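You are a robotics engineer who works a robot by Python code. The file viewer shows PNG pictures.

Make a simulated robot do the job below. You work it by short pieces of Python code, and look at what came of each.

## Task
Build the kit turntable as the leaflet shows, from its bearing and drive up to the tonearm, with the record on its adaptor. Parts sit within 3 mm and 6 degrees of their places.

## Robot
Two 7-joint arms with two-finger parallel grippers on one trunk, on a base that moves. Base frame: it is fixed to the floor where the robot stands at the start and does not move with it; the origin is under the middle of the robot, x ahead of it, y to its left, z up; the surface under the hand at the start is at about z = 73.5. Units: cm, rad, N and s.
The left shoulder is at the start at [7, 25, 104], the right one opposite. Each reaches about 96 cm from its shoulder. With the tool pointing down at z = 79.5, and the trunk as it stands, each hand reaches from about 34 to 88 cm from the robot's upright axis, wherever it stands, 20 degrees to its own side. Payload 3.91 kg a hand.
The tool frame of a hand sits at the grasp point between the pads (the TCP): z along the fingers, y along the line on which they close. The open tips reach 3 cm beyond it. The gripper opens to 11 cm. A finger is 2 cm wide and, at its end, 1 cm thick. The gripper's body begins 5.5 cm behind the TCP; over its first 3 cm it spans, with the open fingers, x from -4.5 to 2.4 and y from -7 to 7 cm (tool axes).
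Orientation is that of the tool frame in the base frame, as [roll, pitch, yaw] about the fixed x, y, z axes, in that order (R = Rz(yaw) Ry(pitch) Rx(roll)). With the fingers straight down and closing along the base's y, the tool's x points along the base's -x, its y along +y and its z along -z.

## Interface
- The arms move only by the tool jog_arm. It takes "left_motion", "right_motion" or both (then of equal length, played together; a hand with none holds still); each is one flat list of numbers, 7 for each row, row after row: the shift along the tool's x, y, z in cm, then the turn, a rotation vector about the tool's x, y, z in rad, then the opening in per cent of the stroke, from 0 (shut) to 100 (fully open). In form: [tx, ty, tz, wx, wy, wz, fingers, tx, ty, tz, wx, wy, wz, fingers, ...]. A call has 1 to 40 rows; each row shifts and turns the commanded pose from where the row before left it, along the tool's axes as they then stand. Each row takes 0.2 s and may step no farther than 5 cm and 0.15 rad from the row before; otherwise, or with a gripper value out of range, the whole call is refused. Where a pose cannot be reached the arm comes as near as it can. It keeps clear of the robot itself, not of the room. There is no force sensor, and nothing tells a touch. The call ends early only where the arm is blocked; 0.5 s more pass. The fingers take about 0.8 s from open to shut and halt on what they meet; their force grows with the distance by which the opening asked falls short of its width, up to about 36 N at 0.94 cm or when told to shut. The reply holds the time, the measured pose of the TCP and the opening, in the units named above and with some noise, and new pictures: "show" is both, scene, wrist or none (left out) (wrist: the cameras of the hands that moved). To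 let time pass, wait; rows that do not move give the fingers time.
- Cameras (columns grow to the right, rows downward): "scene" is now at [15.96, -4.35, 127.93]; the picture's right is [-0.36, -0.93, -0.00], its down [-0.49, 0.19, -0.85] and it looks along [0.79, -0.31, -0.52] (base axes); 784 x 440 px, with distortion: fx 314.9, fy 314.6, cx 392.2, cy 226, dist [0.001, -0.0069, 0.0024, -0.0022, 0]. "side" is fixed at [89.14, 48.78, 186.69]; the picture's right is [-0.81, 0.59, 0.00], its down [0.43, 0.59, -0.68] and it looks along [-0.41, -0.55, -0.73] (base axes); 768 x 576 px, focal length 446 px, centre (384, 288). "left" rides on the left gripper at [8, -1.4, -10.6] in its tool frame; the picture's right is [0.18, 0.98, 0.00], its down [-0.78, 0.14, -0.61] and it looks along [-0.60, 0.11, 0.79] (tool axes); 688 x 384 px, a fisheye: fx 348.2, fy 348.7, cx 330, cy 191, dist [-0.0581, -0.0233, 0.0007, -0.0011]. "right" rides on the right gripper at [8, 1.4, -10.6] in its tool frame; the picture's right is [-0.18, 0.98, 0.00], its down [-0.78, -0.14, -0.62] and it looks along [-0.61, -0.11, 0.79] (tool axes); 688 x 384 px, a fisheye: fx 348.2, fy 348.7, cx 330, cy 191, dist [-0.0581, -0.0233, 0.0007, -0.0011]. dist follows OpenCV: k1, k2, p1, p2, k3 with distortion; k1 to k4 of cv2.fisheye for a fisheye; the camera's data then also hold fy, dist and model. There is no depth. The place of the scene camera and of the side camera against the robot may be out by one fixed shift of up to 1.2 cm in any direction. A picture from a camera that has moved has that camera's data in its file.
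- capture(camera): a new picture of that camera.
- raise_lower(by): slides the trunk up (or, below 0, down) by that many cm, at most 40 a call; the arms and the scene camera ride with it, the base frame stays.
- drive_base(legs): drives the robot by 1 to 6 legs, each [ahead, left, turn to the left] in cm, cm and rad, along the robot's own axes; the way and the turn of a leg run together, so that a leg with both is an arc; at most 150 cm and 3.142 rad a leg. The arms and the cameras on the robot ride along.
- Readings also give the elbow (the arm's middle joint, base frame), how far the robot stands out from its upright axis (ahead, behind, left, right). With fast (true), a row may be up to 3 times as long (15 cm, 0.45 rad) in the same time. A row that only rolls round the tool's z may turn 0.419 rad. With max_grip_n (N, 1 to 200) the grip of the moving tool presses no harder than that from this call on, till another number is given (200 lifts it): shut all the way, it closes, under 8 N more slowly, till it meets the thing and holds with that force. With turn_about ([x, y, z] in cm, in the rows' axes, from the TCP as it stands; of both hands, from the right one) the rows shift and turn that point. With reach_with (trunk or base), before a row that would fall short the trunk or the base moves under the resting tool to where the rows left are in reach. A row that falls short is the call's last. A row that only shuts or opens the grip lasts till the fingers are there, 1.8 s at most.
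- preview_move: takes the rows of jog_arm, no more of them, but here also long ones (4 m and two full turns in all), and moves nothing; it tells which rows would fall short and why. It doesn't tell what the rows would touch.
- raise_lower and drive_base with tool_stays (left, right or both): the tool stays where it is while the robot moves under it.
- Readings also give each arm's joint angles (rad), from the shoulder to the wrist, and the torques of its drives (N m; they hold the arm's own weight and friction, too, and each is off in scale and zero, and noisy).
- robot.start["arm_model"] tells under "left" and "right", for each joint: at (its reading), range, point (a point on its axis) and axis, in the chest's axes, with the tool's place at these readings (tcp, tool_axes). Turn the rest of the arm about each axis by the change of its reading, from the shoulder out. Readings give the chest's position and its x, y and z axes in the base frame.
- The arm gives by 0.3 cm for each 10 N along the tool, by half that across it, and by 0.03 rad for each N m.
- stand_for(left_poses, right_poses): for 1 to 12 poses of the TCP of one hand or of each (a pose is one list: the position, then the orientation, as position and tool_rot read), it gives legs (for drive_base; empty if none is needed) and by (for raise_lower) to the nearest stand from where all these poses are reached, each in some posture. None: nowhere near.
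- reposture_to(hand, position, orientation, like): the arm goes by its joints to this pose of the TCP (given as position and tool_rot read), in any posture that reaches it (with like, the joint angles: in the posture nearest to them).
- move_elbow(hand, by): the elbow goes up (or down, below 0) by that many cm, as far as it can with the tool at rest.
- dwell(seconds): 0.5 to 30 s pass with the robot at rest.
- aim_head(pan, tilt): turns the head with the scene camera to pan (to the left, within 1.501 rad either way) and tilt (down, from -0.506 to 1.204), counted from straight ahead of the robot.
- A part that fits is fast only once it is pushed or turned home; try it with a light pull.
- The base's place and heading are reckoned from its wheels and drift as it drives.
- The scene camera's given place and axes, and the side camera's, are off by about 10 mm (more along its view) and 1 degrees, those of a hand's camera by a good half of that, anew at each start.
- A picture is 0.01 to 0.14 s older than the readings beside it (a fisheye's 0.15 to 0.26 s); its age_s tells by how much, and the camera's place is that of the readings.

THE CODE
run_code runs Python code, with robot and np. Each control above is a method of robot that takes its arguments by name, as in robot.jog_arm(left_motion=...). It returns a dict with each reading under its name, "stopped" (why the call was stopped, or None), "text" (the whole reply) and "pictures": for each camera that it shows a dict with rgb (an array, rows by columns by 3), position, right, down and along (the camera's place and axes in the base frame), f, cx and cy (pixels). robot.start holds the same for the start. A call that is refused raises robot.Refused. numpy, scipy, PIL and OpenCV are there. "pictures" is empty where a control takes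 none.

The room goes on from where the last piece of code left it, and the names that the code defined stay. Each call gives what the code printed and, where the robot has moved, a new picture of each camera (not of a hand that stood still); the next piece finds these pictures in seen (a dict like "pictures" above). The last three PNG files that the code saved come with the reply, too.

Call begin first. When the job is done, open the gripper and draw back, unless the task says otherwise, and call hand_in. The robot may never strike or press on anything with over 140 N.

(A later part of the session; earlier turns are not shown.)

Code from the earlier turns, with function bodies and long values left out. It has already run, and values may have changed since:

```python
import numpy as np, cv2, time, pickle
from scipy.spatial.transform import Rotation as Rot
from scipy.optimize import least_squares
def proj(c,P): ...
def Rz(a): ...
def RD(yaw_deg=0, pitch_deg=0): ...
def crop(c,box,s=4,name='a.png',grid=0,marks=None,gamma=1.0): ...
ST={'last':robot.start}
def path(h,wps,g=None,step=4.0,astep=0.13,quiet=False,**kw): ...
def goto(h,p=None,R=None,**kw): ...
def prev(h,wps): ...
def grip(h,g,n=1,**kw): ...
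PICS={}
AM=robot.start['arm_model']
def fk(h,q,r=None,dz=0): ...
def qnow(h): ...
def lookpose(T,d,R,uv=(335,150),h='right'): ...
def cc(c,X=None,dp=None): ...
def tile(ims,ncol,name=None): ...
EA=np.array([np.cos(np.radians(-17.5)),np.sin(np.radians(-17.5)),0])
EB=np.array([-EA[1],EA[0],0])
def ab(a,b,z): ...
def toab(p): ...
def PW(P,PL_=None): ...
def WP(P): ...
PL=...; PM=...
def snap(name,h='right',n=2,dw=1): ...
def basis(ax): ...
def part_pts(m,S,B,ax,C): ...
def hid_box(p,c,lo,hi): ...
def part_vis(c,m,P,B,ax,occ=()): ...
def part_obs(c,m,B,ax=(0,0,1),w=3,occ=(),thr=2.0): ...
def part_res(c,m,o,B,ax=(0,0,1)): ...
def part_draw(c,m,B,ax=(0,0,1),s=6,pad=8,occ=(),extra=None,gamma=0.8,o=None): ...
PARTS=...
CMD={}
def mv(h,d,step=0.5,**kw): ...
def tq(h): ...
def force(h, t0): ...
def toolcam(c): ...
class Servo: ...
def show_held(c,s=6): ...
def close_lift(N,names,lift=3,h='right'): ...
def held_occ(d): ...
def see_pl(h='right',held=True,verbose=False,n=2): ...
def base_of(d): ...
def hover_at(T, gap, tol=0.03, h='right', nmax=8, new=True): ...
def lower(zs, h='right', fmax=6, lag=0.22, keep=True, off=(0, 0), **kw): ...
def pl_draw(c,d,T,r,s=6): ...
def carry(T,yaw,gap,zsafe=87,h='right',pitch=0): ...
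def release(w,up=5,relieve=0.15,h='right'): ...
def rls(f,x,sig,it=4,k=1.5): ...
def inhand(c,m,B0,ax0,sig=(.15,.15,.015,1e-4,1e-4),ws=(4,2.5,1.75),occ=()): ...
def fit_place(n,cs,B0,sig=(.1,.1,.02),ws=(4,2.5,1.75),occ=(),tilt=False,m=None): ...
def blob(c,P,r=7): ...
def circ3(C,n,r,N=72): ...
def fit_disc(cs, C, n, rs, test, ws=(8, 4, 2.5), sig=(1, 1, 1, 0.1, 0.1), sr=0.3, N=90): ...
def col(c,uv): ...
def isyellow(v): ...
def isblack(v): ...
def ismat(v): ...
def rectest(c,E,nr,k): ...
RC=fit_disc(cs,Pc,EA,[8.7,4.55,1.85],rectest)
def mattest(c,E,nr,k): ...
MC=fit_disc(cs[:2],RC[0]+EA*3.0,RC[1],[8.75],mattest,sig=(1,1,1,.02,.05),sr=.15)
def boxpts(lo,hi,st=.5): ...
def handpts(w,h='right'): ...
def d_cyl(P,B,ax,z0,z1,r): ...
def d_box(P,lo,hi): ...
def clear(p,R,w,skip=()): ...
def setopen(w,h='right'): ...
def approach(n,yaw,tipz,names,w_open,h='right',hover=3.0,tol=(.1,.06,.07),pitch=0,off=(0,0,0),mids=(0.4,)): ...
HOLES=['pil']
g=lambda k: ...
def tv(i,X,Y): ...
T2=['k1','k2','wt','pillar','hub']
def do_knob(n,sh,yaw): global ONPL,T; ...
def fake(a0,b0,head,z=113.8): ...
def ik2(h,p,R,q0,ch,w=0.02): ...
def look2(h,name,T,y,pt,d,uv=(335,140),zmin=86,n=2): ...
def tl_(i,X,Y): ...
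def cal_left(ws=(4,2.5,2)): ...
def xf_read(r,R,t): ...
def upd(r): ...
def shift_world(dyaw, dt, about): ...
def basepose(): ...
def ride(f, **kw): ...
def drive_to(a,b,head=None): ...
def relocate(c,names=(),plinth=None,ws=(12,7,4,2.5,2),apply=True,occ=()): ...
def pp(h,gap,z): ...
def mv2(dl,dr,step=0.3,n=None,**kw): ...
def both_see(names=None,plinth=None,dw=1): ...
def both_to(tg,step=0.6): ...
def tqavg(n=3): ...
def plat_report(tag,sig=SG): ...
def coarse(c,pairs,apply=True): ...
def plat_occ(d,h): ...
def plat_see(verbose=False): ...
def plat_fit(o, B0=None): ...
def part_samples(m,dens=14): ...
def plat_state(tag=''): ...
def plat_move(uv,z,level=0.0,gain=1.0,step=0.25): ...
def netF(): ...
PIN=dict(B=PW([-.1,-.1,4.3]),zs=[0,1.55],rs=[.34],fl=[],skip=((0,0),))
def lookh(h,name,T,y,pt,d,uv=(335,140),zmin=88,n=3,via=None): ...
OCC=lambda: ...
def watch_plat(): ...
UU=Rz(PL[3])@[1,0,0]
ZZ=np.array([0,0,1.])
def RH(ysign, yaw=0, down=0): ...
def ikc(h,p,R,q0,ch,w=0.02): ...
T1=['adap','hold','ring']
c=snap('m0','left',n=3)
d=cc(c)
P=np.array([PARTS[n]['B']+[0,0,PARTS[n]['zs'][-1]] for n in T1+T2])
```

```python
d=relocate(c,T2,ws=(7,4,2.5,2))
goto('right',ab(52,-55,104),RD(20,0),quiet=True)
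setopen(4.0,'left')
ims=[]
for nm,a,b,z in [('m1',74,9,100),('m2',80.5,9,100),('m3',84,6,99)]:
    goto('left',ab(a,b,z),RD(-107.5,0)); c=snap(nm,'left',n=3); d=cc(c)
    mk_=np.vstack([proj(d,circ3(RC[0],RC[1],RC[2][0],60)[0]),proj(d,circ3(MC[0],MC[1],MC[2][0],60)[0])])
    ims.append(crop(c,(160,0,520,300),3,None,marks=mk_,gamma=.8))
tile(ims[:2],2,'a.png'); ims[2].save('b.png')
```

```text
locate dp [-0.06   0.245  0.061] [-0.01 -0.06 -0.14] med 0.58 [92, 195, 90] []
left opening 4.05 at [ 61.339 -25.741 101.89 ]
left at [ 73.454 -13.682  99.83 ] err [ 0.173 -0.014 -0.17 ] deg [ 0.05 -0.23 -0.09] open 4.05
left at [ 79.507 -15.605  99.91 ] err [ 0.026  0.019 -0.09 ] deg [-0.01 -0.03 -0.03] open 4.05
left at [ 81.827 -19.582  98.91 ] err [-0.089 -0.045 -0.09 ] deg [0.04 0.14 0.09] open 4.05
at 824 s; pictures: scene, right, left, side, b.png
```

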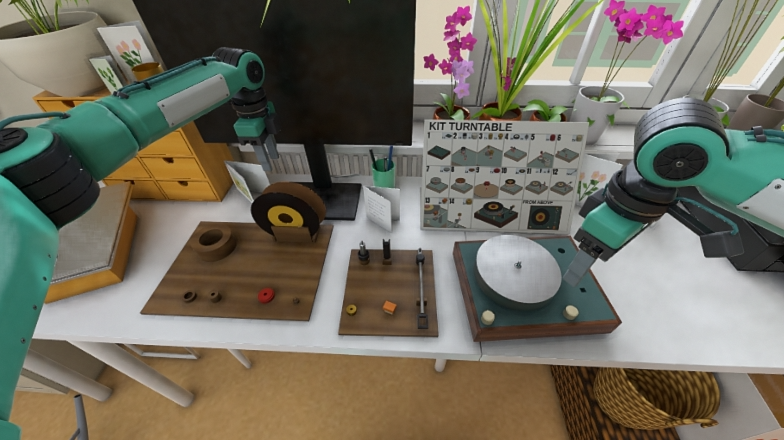

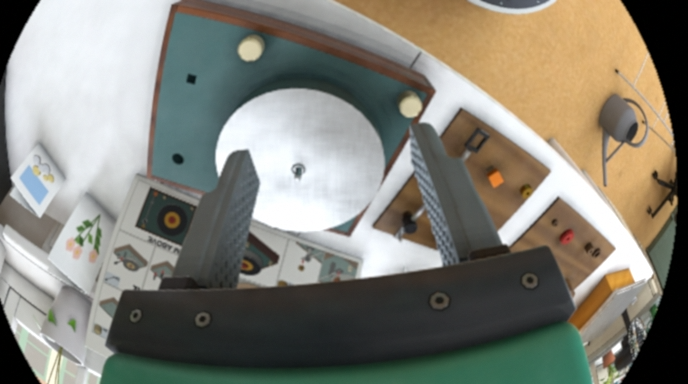

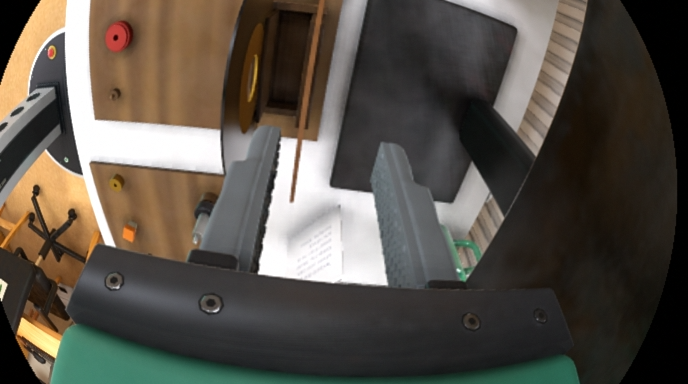

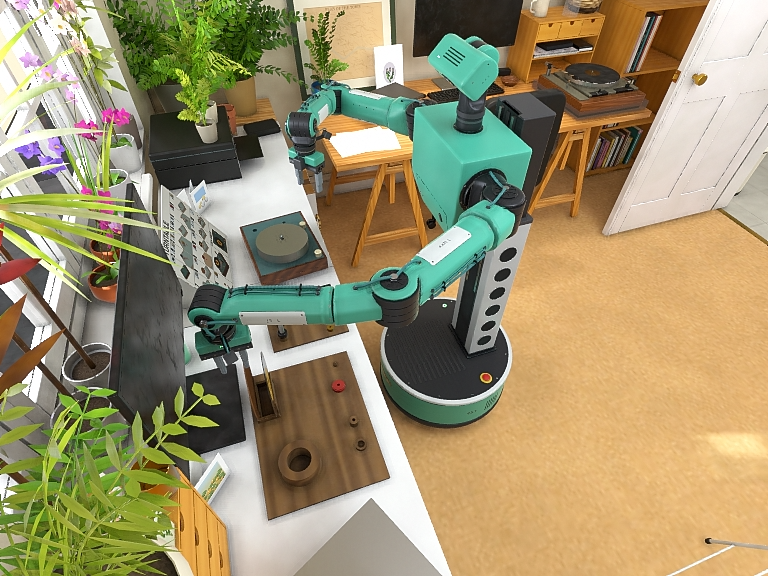

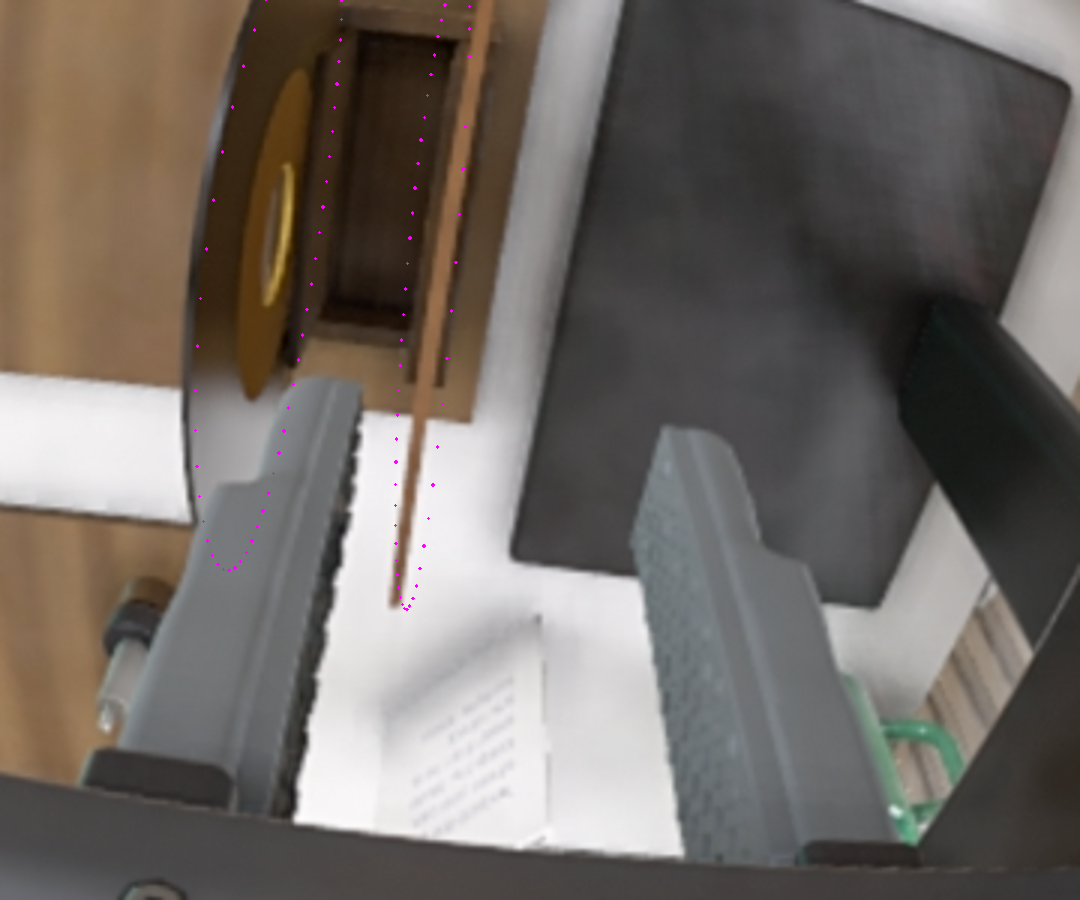

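```python
def fit_cyl(cs,m,B0,ax0,sig=(.5,.5,.5,.03,.03),sr=.1,sh=.05,ws=(6,3,2),occ=(),filt=None,thr=2.0):
    e1,e2,e3=basis(ax0); x=np.zeros(7+len(m.get('fl',()))); sg=np.r_[sig,sr,sh,[sr]*len(m.get('fl',()))]
    def un(x):
        a=e3+x[3]*e1+x[4]*e2; mm=dict(m); mm['rs']=[m['rs'][0]+x[5]]; mm['zs']=[0,m['zs'][1]+x[6]]; mm['fl']=[(f[0],f[1]+x[7+i]) for i,f in enumerate(m.get('fl',()))]
        return mm,B0+x[:3],a/np.linalg.norm(a)
    for w in ws:
        O=[]; mm,B,ax=un(x)
        for d in cs:
            o=part_obs(d,mm,B,ax,w=w,occ=occ,thr=thr)
            if o is None: continue
            if filt is not None:
                P,_=part_pts(mm,o[0],B,ax,d['position']); ok=filt(d,P,o); o=tuple(v[ok] for v in o)
            if len(o[0])>3: O.append((d,o))
        def f(x):
            mm,B,ax=un(x); return np.concatenate([part_res(d,mm,o,B,ax)/.8 for d,o in O])
        x,r=rls(f,x,sg,it=6,k=max(.7,w/3))
    print('pts',len(r),'med',round(float(np.median(np.abs(r)))*.8,2)); return un(x)
def notrack(d,P,o):
    A=np.c_[P@EA,P@EB,P[:,2]]; C=toab(d['position']); return ~hid_box(A,C,(77.5,-1.6,74),(83.6,9.2,80.5))
cs=[cc(PICS[k]) for k in('m0','m1','m2','m3')]
REC=dict(zs=[0,.25],rs=[8.71],fl=[(0,4.53),(0,1.86),(1,4.53),(1,1.86)],skip=[(0,2)])
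MAT=dict(zs=[0,.3],rs=[8.65],fl=[],skip=[(0,2)])
matocc=lambda B,ax,m:[(B,ax,-.05,m['zs'][1]+.05,m['rs'][0]+.15)]
Bm,am=ab(82.35,3.6,83),EA.copy(); Br,ar=ab(78.3,4.1,83.03),EA.copy()
for i in range(2):
    REC,Br,ar=fit_cyl(cs,REC,Br,ar,occ=matocc(Bm,am,MAT),filt=notrack); print('rec',toab(Br),toab(ar),REC)
    MAT,Bm,am=fit_cyl(cs,MAT,Bm,am,occ=matocc(Br,ar,REC),filt=notrack); print('mat',toab(Bm),toab(am),MAT)
ims=[]
for d in cs:
    S=part_samples(REC,22); P,_=part_pts(REC,S,Br,ar,d['position']); v=part_vis(d,REC,P,Br,ar,matocc(Bm,am,MAT))
    ims.append(part_draw(d,MAT,Bm,am,s=3,pad=40,occ=matocc(Br,ar,REC),extra=proj(d,P[v])))
print([i.size for i in ims]); tile(ims[:2],2,'a.png'); tile(ims[2:],2,'b.png');
```

```text
pts 912 med 0.4
rec [78.113  4.237 83.32 ] [ 1.    -0.003 -0.004] {'zs': [0, np.float64(0.16236518850395854)], 'rs': [np.float64(8.649841971193258)], 'fl': [(0, np.float64(4.48277678694867)), (0, np.float64(1.7995453022208363)), (1, np.float64(4.478298866872714)), (1, np.float64(1.915666570352093))], 'skip': [(0, 2)]}
pts 677 med 0.31
mat [82.531  3.381 83.138] [1.    0.003 0.002] {'zs': [0, np.float64(0.2860698451170648)], 'rs': [np.float64(8.545334807589526)], 'fl': [], 'skip': [(0, 2)]}
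pts 962 med 0.51
rec [78.107  4.264 83.397] [ 1.    -0.004 -0.006] {'zs': [0, np.float64(0.014623175689924633)], 'rs': [np.float64(8.674968993947216)], 'fl': [(0, np.float64(4.440672372171951)), (0, np.float64(1.7563493850269436)), (1, np.float64(4.436006239495789)), (1, np.float64(1.7966227970849478))], 'skip': [(0, 2)]}
pts 760 med 0.37
mat [82.621  3.359 83.121] [ 1.    -0.008 -0.02 ] {'zs': [0, np.float64(0.013238707067994349)], 'rs': [np.float64(8.573147487911015)], 'fl': [], 'skip': [(0, 2)]}
[(642, 636), (462, 816), (369, 843), (345, 888)]
at 824 s; pictures: a.png, b.png
```

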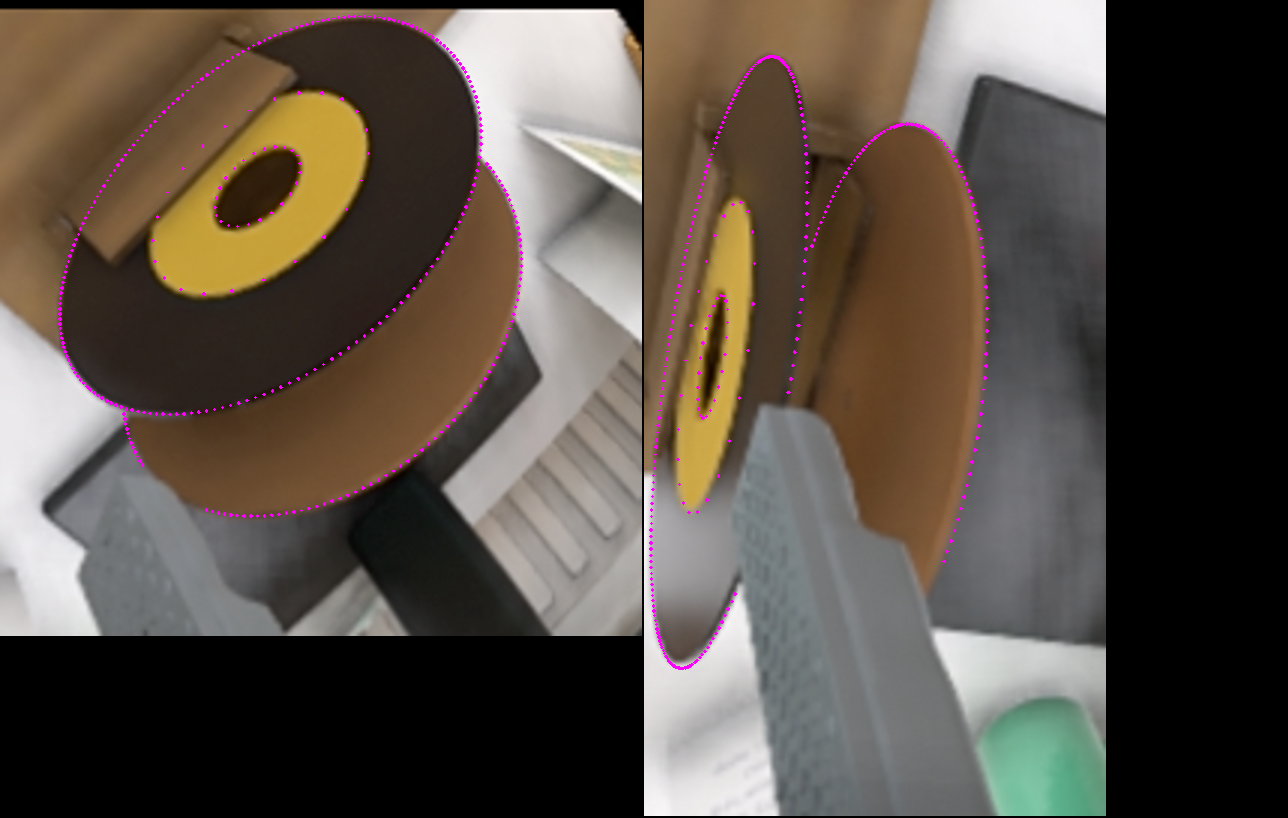

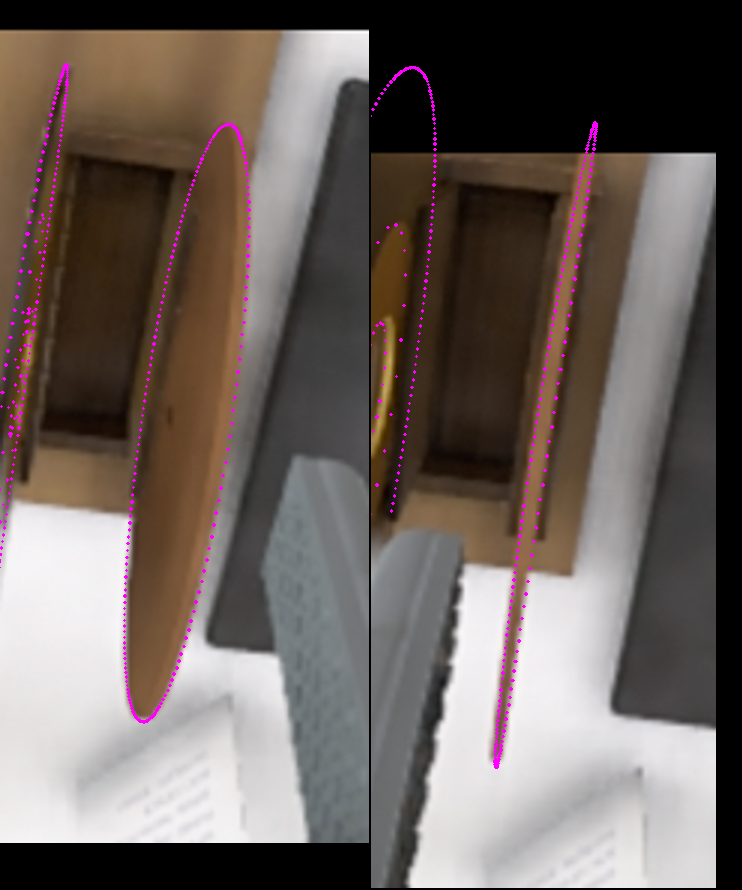

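```python
def sil(d,m,S,B,ax):
    P,_=part_pts(m,S,B,ax,d['position']); v=d['position']-P; r=P-B; r=r-np.outer(r@ax,ax)
    side=(r*v).sum(1)>0; face=np.where(S[:,2]>0.5,1,-1)*(v@ax)>0
    return np.where(S[:,0]==2,face,side!=face),P
def fit_cyl(cs,m,B0,ax0,sig=(.5,.5,.5,.03,.03),sr=1e-4,sh=1e-4,ws=(6,3,2),occ=(),filt=None,thr=2.0,quiet=False):
    e1,e2,e3=basis(ax0); x=np.zeros(7+len(m.get('fl',()))); sg=np.r_[sig,sr,sh,[sr]*len(m.get('fl',()))]
    def un(x):
        a=e3+x[3]*e1+x[4]*e2; mm=dict(m); mm['rs']=[m['rs'][0]+x[5]]; mm['zs']=[0,m['zs'][1]+x[6]]; mm['fl']=[(f[0],f[1]+x[7+i]) for i,f in enumerate(m.get('fl',()))]
        return mm,B0+x[:3],a/np.linalg.norm(a)
    for w in ws:
        O=[]; mm,B,ax=un(x)
        for d in cs:
            o=part_obs(d,mm,B,ax,w=w,occ=occ,thr=thr)
            if o is None: continue
            ok,P=sil(d,mm,o[0],B,ax)
            if filt is not None: ok&=filt(d,P,o)
            o=tuple(v[ok] for v in o)
            if len(o[0])>3: O.append((d,o))
        def f(x):
            mm,B,ax=un(x); return np.concatenate([part_res(d,mm,o,B,ax)/.8 for d,o in O])
        x,r=rls(f,x,sg,it=6,k=max(.7,w/3))
    if not quiet: print('pts',[len(o[0]) for d,o in O],'med',round(float(np.median(np.abs(r)))*.8,2))
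    return un(x)
MAT=dict(zs=[0,.3],rs=[8.57],fl=[],skip=[(0,2)]); REC=dict(zs=[0,.2],rs=[8.68],fl=[(0,4.48),(0,1.86),(1,4.48),(1,1.86)],skip=[(0,2)])
Bm,am=ab(82.5,3.37,83.13),EA.copy(); Br,ar=ab(78.1,4.24,83.3),EA.copy()
REC,Br,ar=fit_cyl(cs,REC,Br,ar,occ=matocc(Bm,am,MAT),filt=notrack,sr=.05,sh=.03); print('rec',toab(Br),toab(ar),REC)
MAT,Bm,am=fit_cyl(cs,MAT,Bm,am,occ=matocc(Br,ar,REC),filt=notrack,sr=.05,sh=.03); print('mat',toab(Bm),toab(am),MAT)
setopen(2.5,'left')
top=Bm+am*MAT['zs'][1]/2+ZZ*MAT['rs'][0]
goto('left',top+[0,0,3.04+1.0],RD(-107.5,0),step=1.5)
c=snap('m4','left',n=3); d=cc(c)
_,B2,a2=fit_cyl([d],MAT,Bm,am,sig=(.15,.15,.1,.005,.005),occ=matocc(Br,ar,REC),filt=notrack,ws=(4,2.5,2))
t2=B2+a2*MAT['zs'][1]/2+ZZ*MAT['rs'][0]; print('top in tool',d['tR_'].T@(t2-d['tp_']),'axis in tool',d['tR_'].T@a2)
part_draw(d,MAT,B2,a2,s=4,pad=60,occ=matocc(Br,ar,REC)).save('a.png')
```

```text
pts [201, 173, 179, 77] med 0.34
rec [78.096  4.229 83.308] [ 1.    -0.003 -0.004] {'zs': [0, np.float64(0.17826400370471995)], 'rs': [np.float64(8.629701937980428)], 'fl': [(0, np.float64(4.482325076865226)), (0, np.float64(1.8293773549758618)), (1, np.float64(4.47174485287048)), (1, np.float64(1.8738163051110777))], 'skip': [(0, 2)]}
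pts [94, 74, 151, 135] med 0.25
mat [82.526  3.39  83.111] [1.    0.003 0.002] {'zs': [0, np.float64(0.2957294798507862)], 'rs': [np.float64(8.53090574703472)], 'fl': [], 'skip': [(0, 2)]}
left opening 2.46 at [ 81.877 -19.603  98.93 ]
left at [ 79.827 -21.592  95.57 ] err [-0.04   0.035 -0.112] deg [ 0.03 -0.1   0.09] open 2.46
pts [101] med 0.15
top in tool [0.062 0.041 3.999] axis in tool [-0.     1.    -0.003]
at 826 s; pictures: scene, left, side, a.png
```

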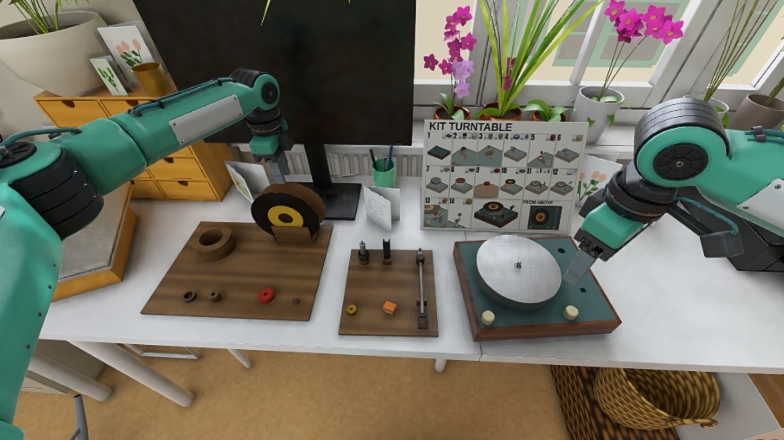

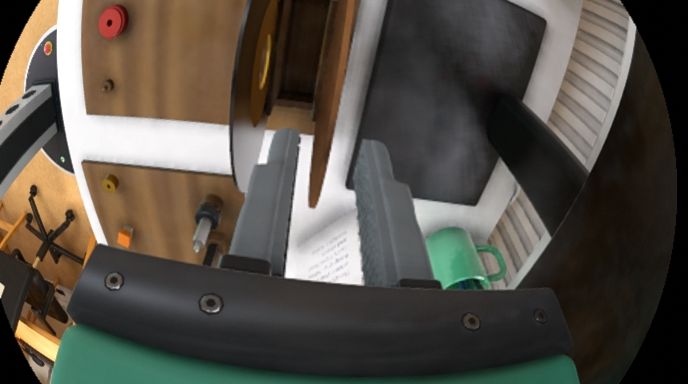

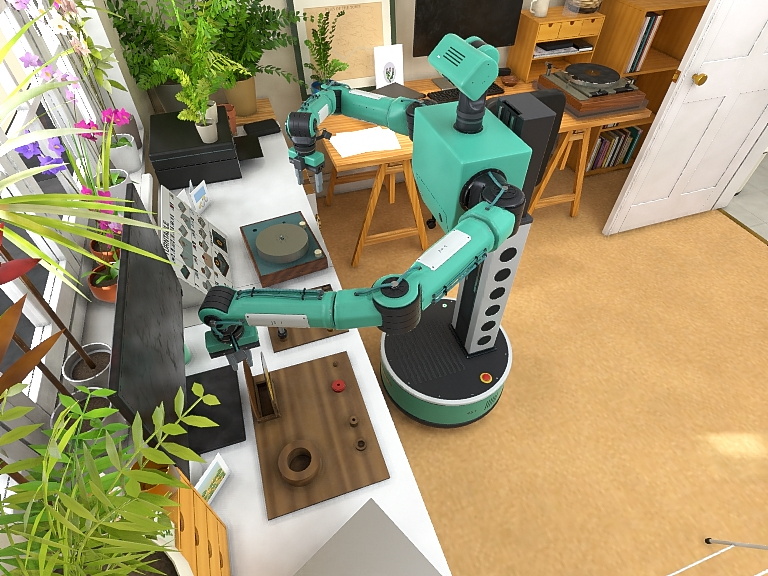

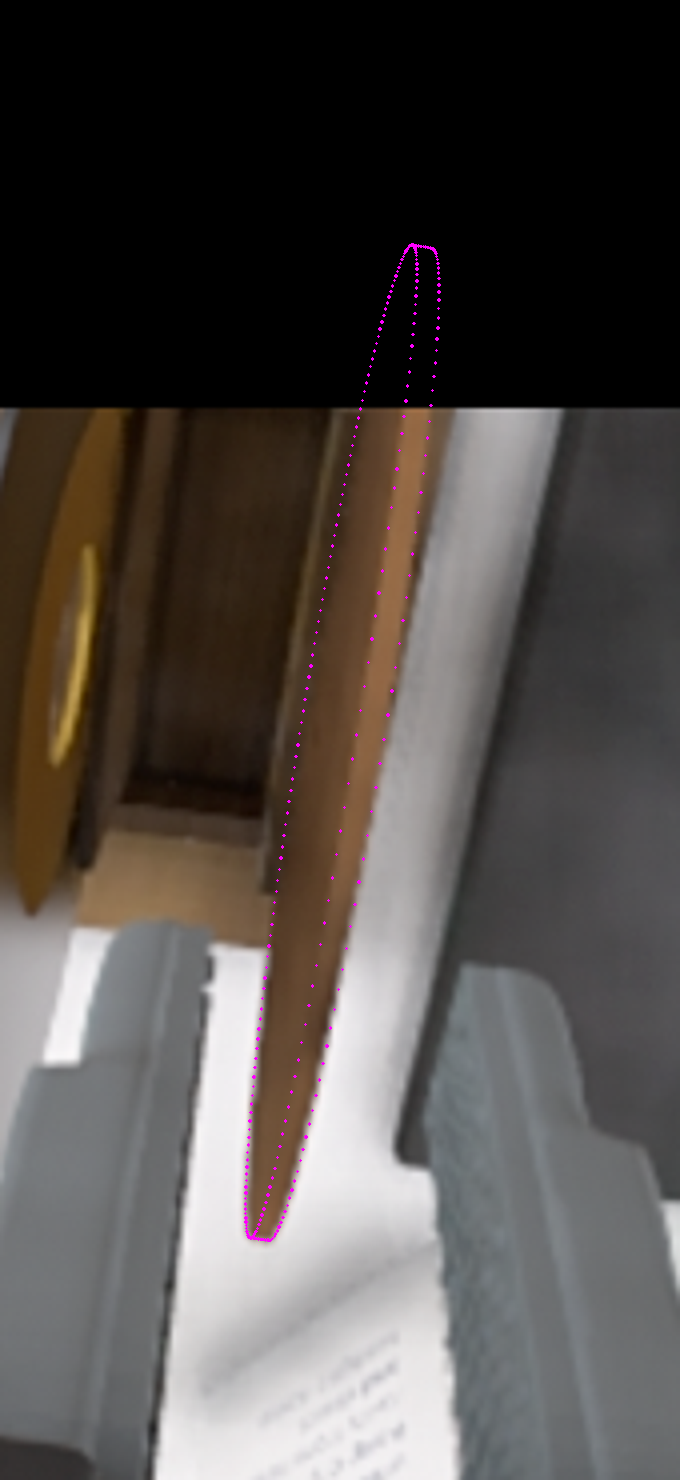

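```python
h='left'
e=t2-d['tp_']; mv(h,e-[0,0,-(3.04-1.35)],0.5)
setopen(1.0,h)
c=snap('m5',h,n=2); d=cc(c)
_,B2,a2=fit_cyl([d],MAT,Bm,am,sig=(.15,.15,.1,.005,.005),occ=matocc(Br,ar,REC),filt=notrack,ws=(4,2.5,2))
t2=B2+a2*MAT['zs'][1]/2+ZZ*MAT['rs'][0]; e=d['tR_'].T@(t2-d['tp_']); print('top in tool',e,'axis in tool',d['tR_'].T@a2)
ims=[part_draw(d,MAT,B2,a2,s=3,pad=50,occ=matocc(Br,ar,REC))]
if abs(e[1])<0.12:
    t0=tq(h); grip(h,0,max_grip_n=25); c=snap('m6',h,n=2,dw=2); print('F',force(h,t0).round(1),c['open'])
    ims.append(part_draw(cc(c),MAT,B2,a2,s=3,pad=50))
    mv(h,(0,0,2),0.4); c=snap('m7',h,n=2); print('F',force(h,t0).round(1),c['open'])
    MB,MA=d['tR_'].T@(B2-d['tp_']),d['tR_'].T@a2
    _,MB2,MA2=fit_cyl([toolcam(c)],MAT,MB,MA,sig=(.15,.15,.1,.01,.01),ws=(4,2.5,2)); print(MB,MA,'->',MB2,MA2)
    ims.append(part_draw(toolcam(c),MAT,MB2,MA2,s=3,pad=50))
tile(ims,3,'a.png');
```

```text
left opening 0.92 at [ 79.964 -21.695  93.17 ]
pts [39] med 0.17
top in tool [ 0.062 -0.088  1.549] axis in tool [ 0.001  1.    -0.006]
left opening 0.21 at [ 79.904 -21.694  93.19 ]
F [ 0.2 -0.7 -0.4] 0.21
F [ 0.5 -0.2  0.6] 0.21
pts [69] med 0.22
[ 0.053 -0.205 10.081] [ 0.001  1.    -0.006] -> [ 0.052 -0.161 10.073] [-0.     1.    -0.005]
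at 832 s; pictures: scene, left, side, a.png
```

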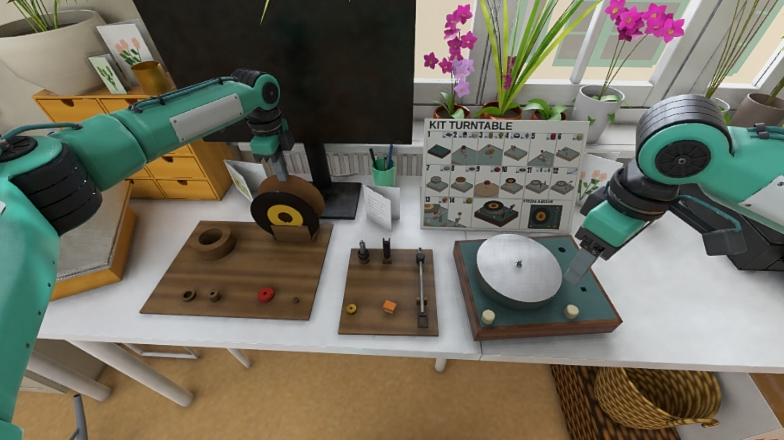

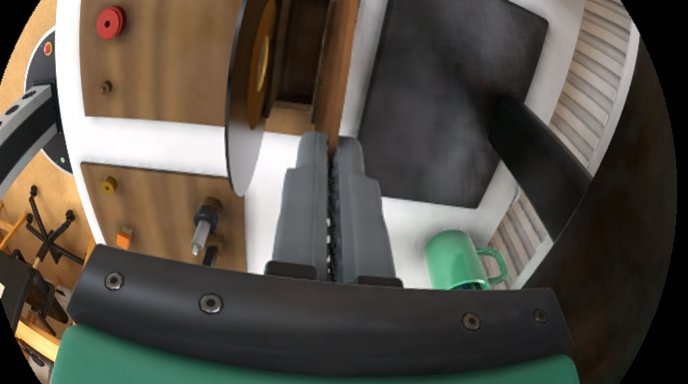

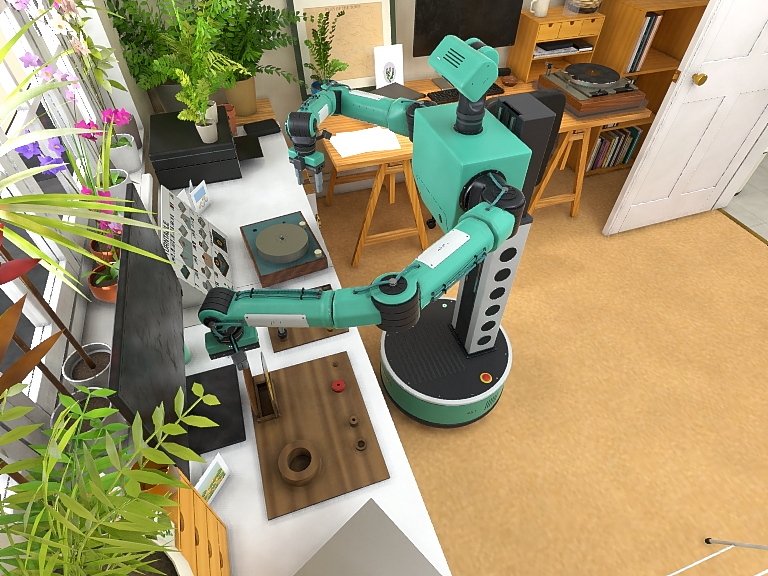

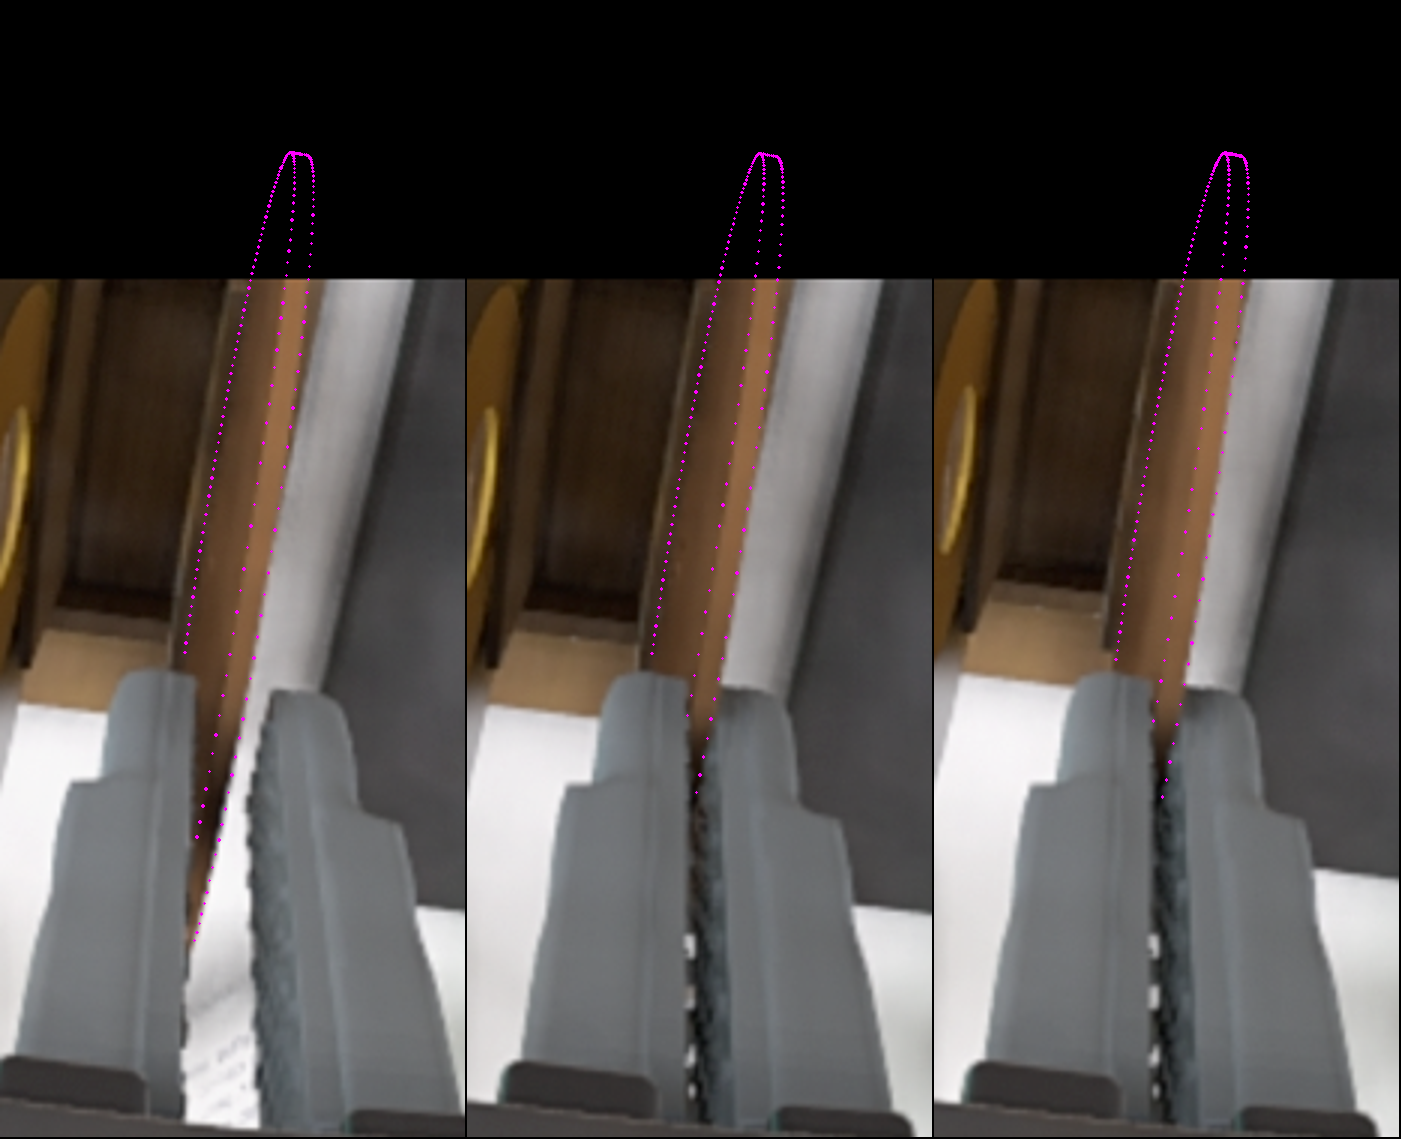

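```python
MB,MA=MB2,MA2
p=CMD[h][0].copy(); A=toab(p)
mv(h,(0,0,5),0.7)
path(h,[(ab(A[0],A[1],106),None),(ab(A[0],-14,106),None),(ab(58,-14,106),None)],step=2)
c=snap('m8',h,n=2); _,MB2,MA2=fit_cyl([toolcam(c)],MAT,MB,MA,sig=(.15,.15,.1,.01,.01),ws=(4,2.5,2)); print(MB,MA,'->',MB2,MA2)
```

```text
left at [ 51.134 -30.897 105.88 ] err [ 0.028 -0.104 -0.12 ] deg [-0.21  0.09  0.14] open 0.21
pts [66] med 0.15
[ 0.052 -0.161 10.073] [-0.     1.    -0.005] -> [-0.005 -0.2   10.069] [-0.     1.     0.001]
at 840 s; pictures: scene, left, side
```

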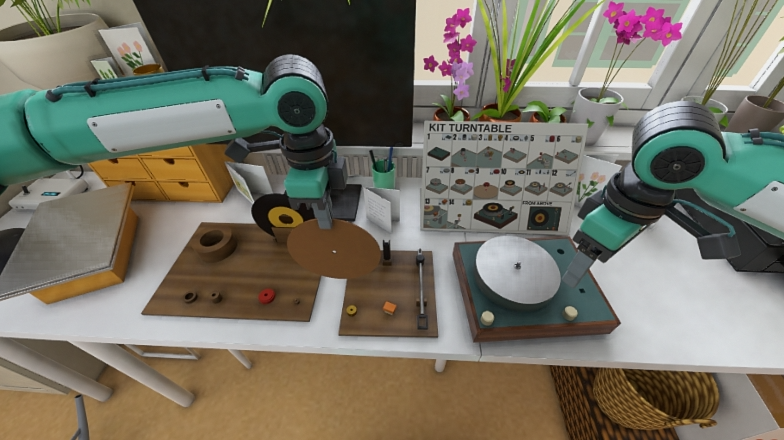

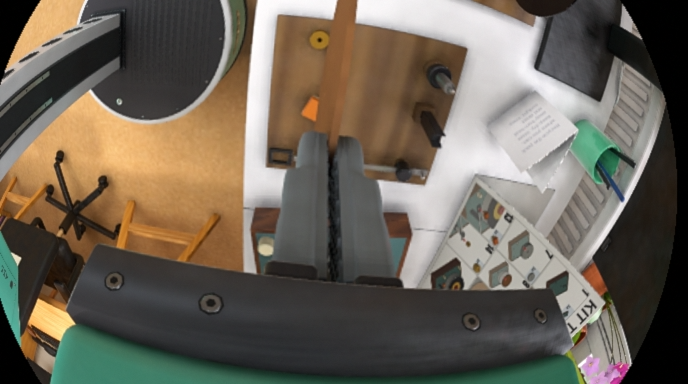

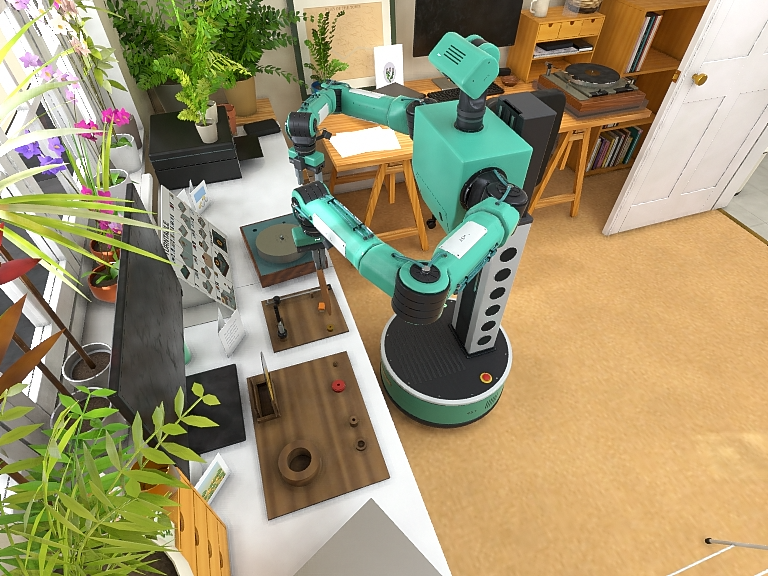

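```python
mv('left',(0,0,3),1.5)
r=drive_to(-1,-57)
setopen(11,'right')
goto('right',ab(58,-64,101),RD(30,5))
c=snap('m9','right',n=3); d=cc(c)
P=np.array([PARTS[n]['B']+[0,0,PARTS[n]['zs'][-1]] for n in ['k1','k2','plat']]+[PW([*PM['pil'][:2],0]),PW([*PM['sq'][:2],0])])
crop(c,(0,0,688,384),2,'a.png',grid=50,marks=proj(d,P)); print(proj(d,P))
prev('left',[(PW([-13,2,20]),RH(1,0,3)),(PW([-10.1,0,6.0]),RH(1,0,3))]);
```

```text
base ab [ -0.84 -55.96] heading -16.79 chest z 118.75 [('right', array([-0.04, -0.28, -0.07])), ('left', array([ 0.1 , -0.48, -0.06]))]
right opening 10.99 at [ 19.044 -92.164 103.75 ]
right at [ 36.119 -78.665 101.05 ] err [ 0.049 -0.186  0.05 ] deg [0.02 0.03 0.11] open 10.99
[[492.84  123.919]
 [363.229  32.916]
 [381.309 168.305]
 [230.423 132.736]
 [276.145  46.819]]
every row is in reach
at 848 s; pictures: scene, right, left, side, a.png
```

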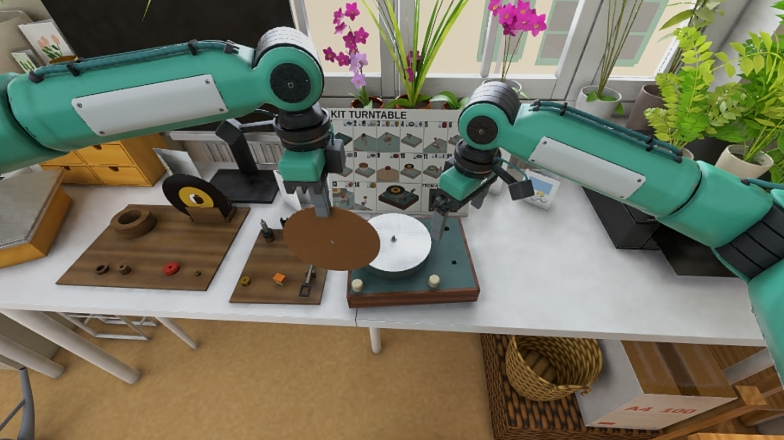

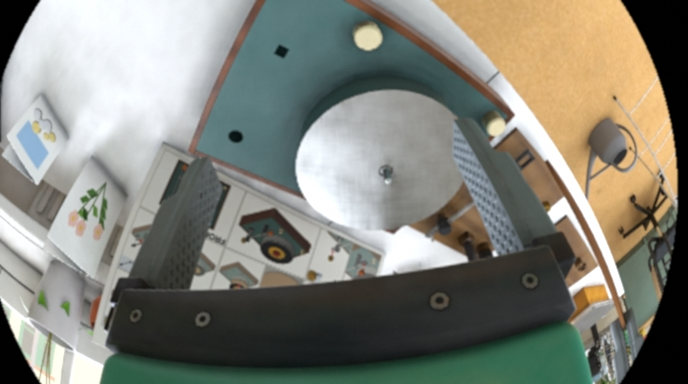

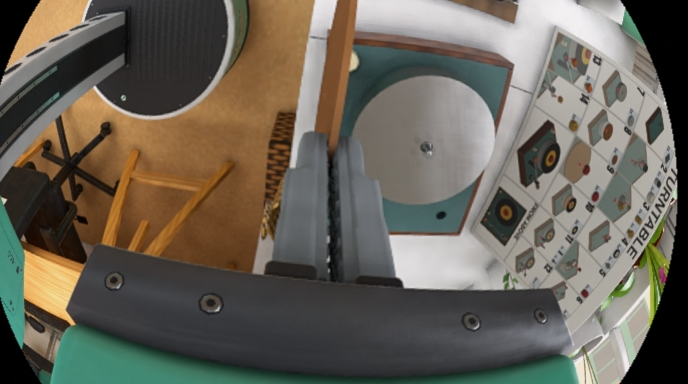

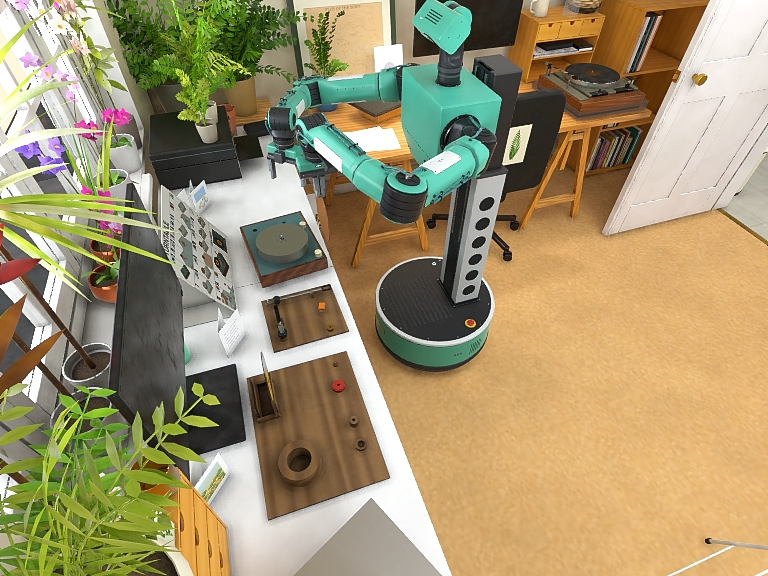

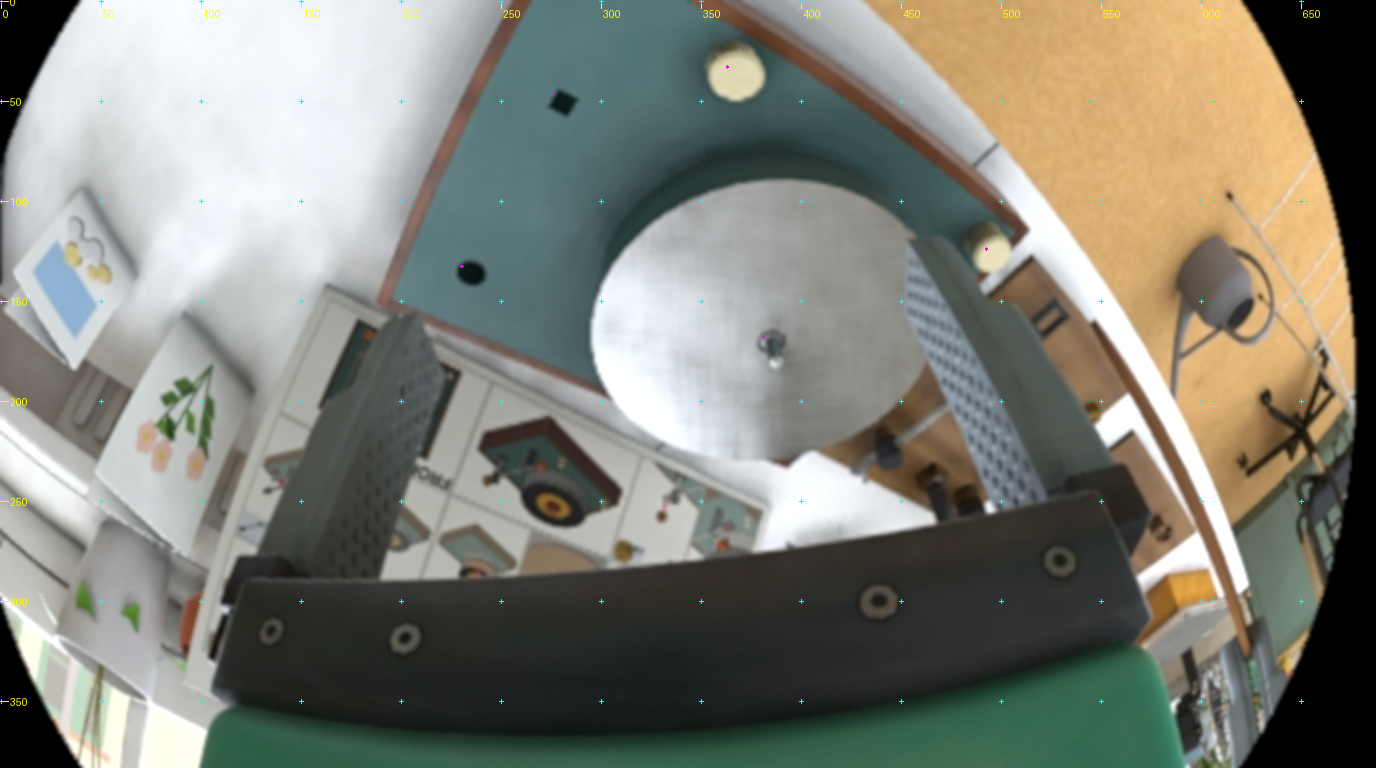

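```python
print(PIN,OCC())
d=relocate(c,['k1','k2'],HOLES,occ=OCC(),ws=(9,6,4,2.5,2))
print(WP(fit_place('plat',[d],PARTS['plat']['B'],sig=(.2,.2,.01),ws=(3,2))))
goto('right',ab(58,-78,106),RD(30,5))
path('left',[(PW([-13,4,22]),RH(1,0,3))],step=2,astep=0.07)
c=snap('m10','left',n=2); _,MB2,MA2=fit_cyl([toolcam(c)],MAT,MB,MA,sig=(.15,.15,.1,.02,.02),ws=(5,3,2)); print(MB,MA,'->',MB2,MA2)
print(qnow('left'),toab(np.array(ST['last']['left_elbow'])))
part_draw(toolcam(c),MAT,MB2,MA2,s=3,pad=50).save('a.png')
```

```text
{'B': array([ 46.375, -69.034,  83.947]), 'zs': [0, 1.55], 'rs': [0.34], 'fl': [], 'skip': ((0, 0),)} [(array([ 46.438, -68.997,  80.571]), (0, 0, 1), -0.2, 3.9, 9.25)]
  locate dp [-0.256 -0.543 -0.049] [-0.01 -0.03 -0.31] med 0.33 [63, 93] [('pil', 32), ('f', 28), ('r', 34)]
[-0.135 -0.201  0.935]
right at [ 31.941 -91.802 105.72 ] err [ 0.08   0.029 -0.28 ] deg [ 0.36 -0.1  -0.24] open 10.99
left at [ 34.542 -63.189 101.56 ] err [ 0.047 -0.641 -0.087] deg [-0.16  0.37 -0.02] open 0.21
pts [68] med 0.19
[ 0.052 -0.161 10.073] [-0.     1.    -0.005] -> [-0.003 -0.217 10.068] [-0.001  1.     0.002]
[ 1.775  0.183 -2.274  2.244  0.166 -2.018  0.764] [ 45.326 -25.008 125.21 ]
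at 855 s; pictures: scene, right, left, side, a.png
```

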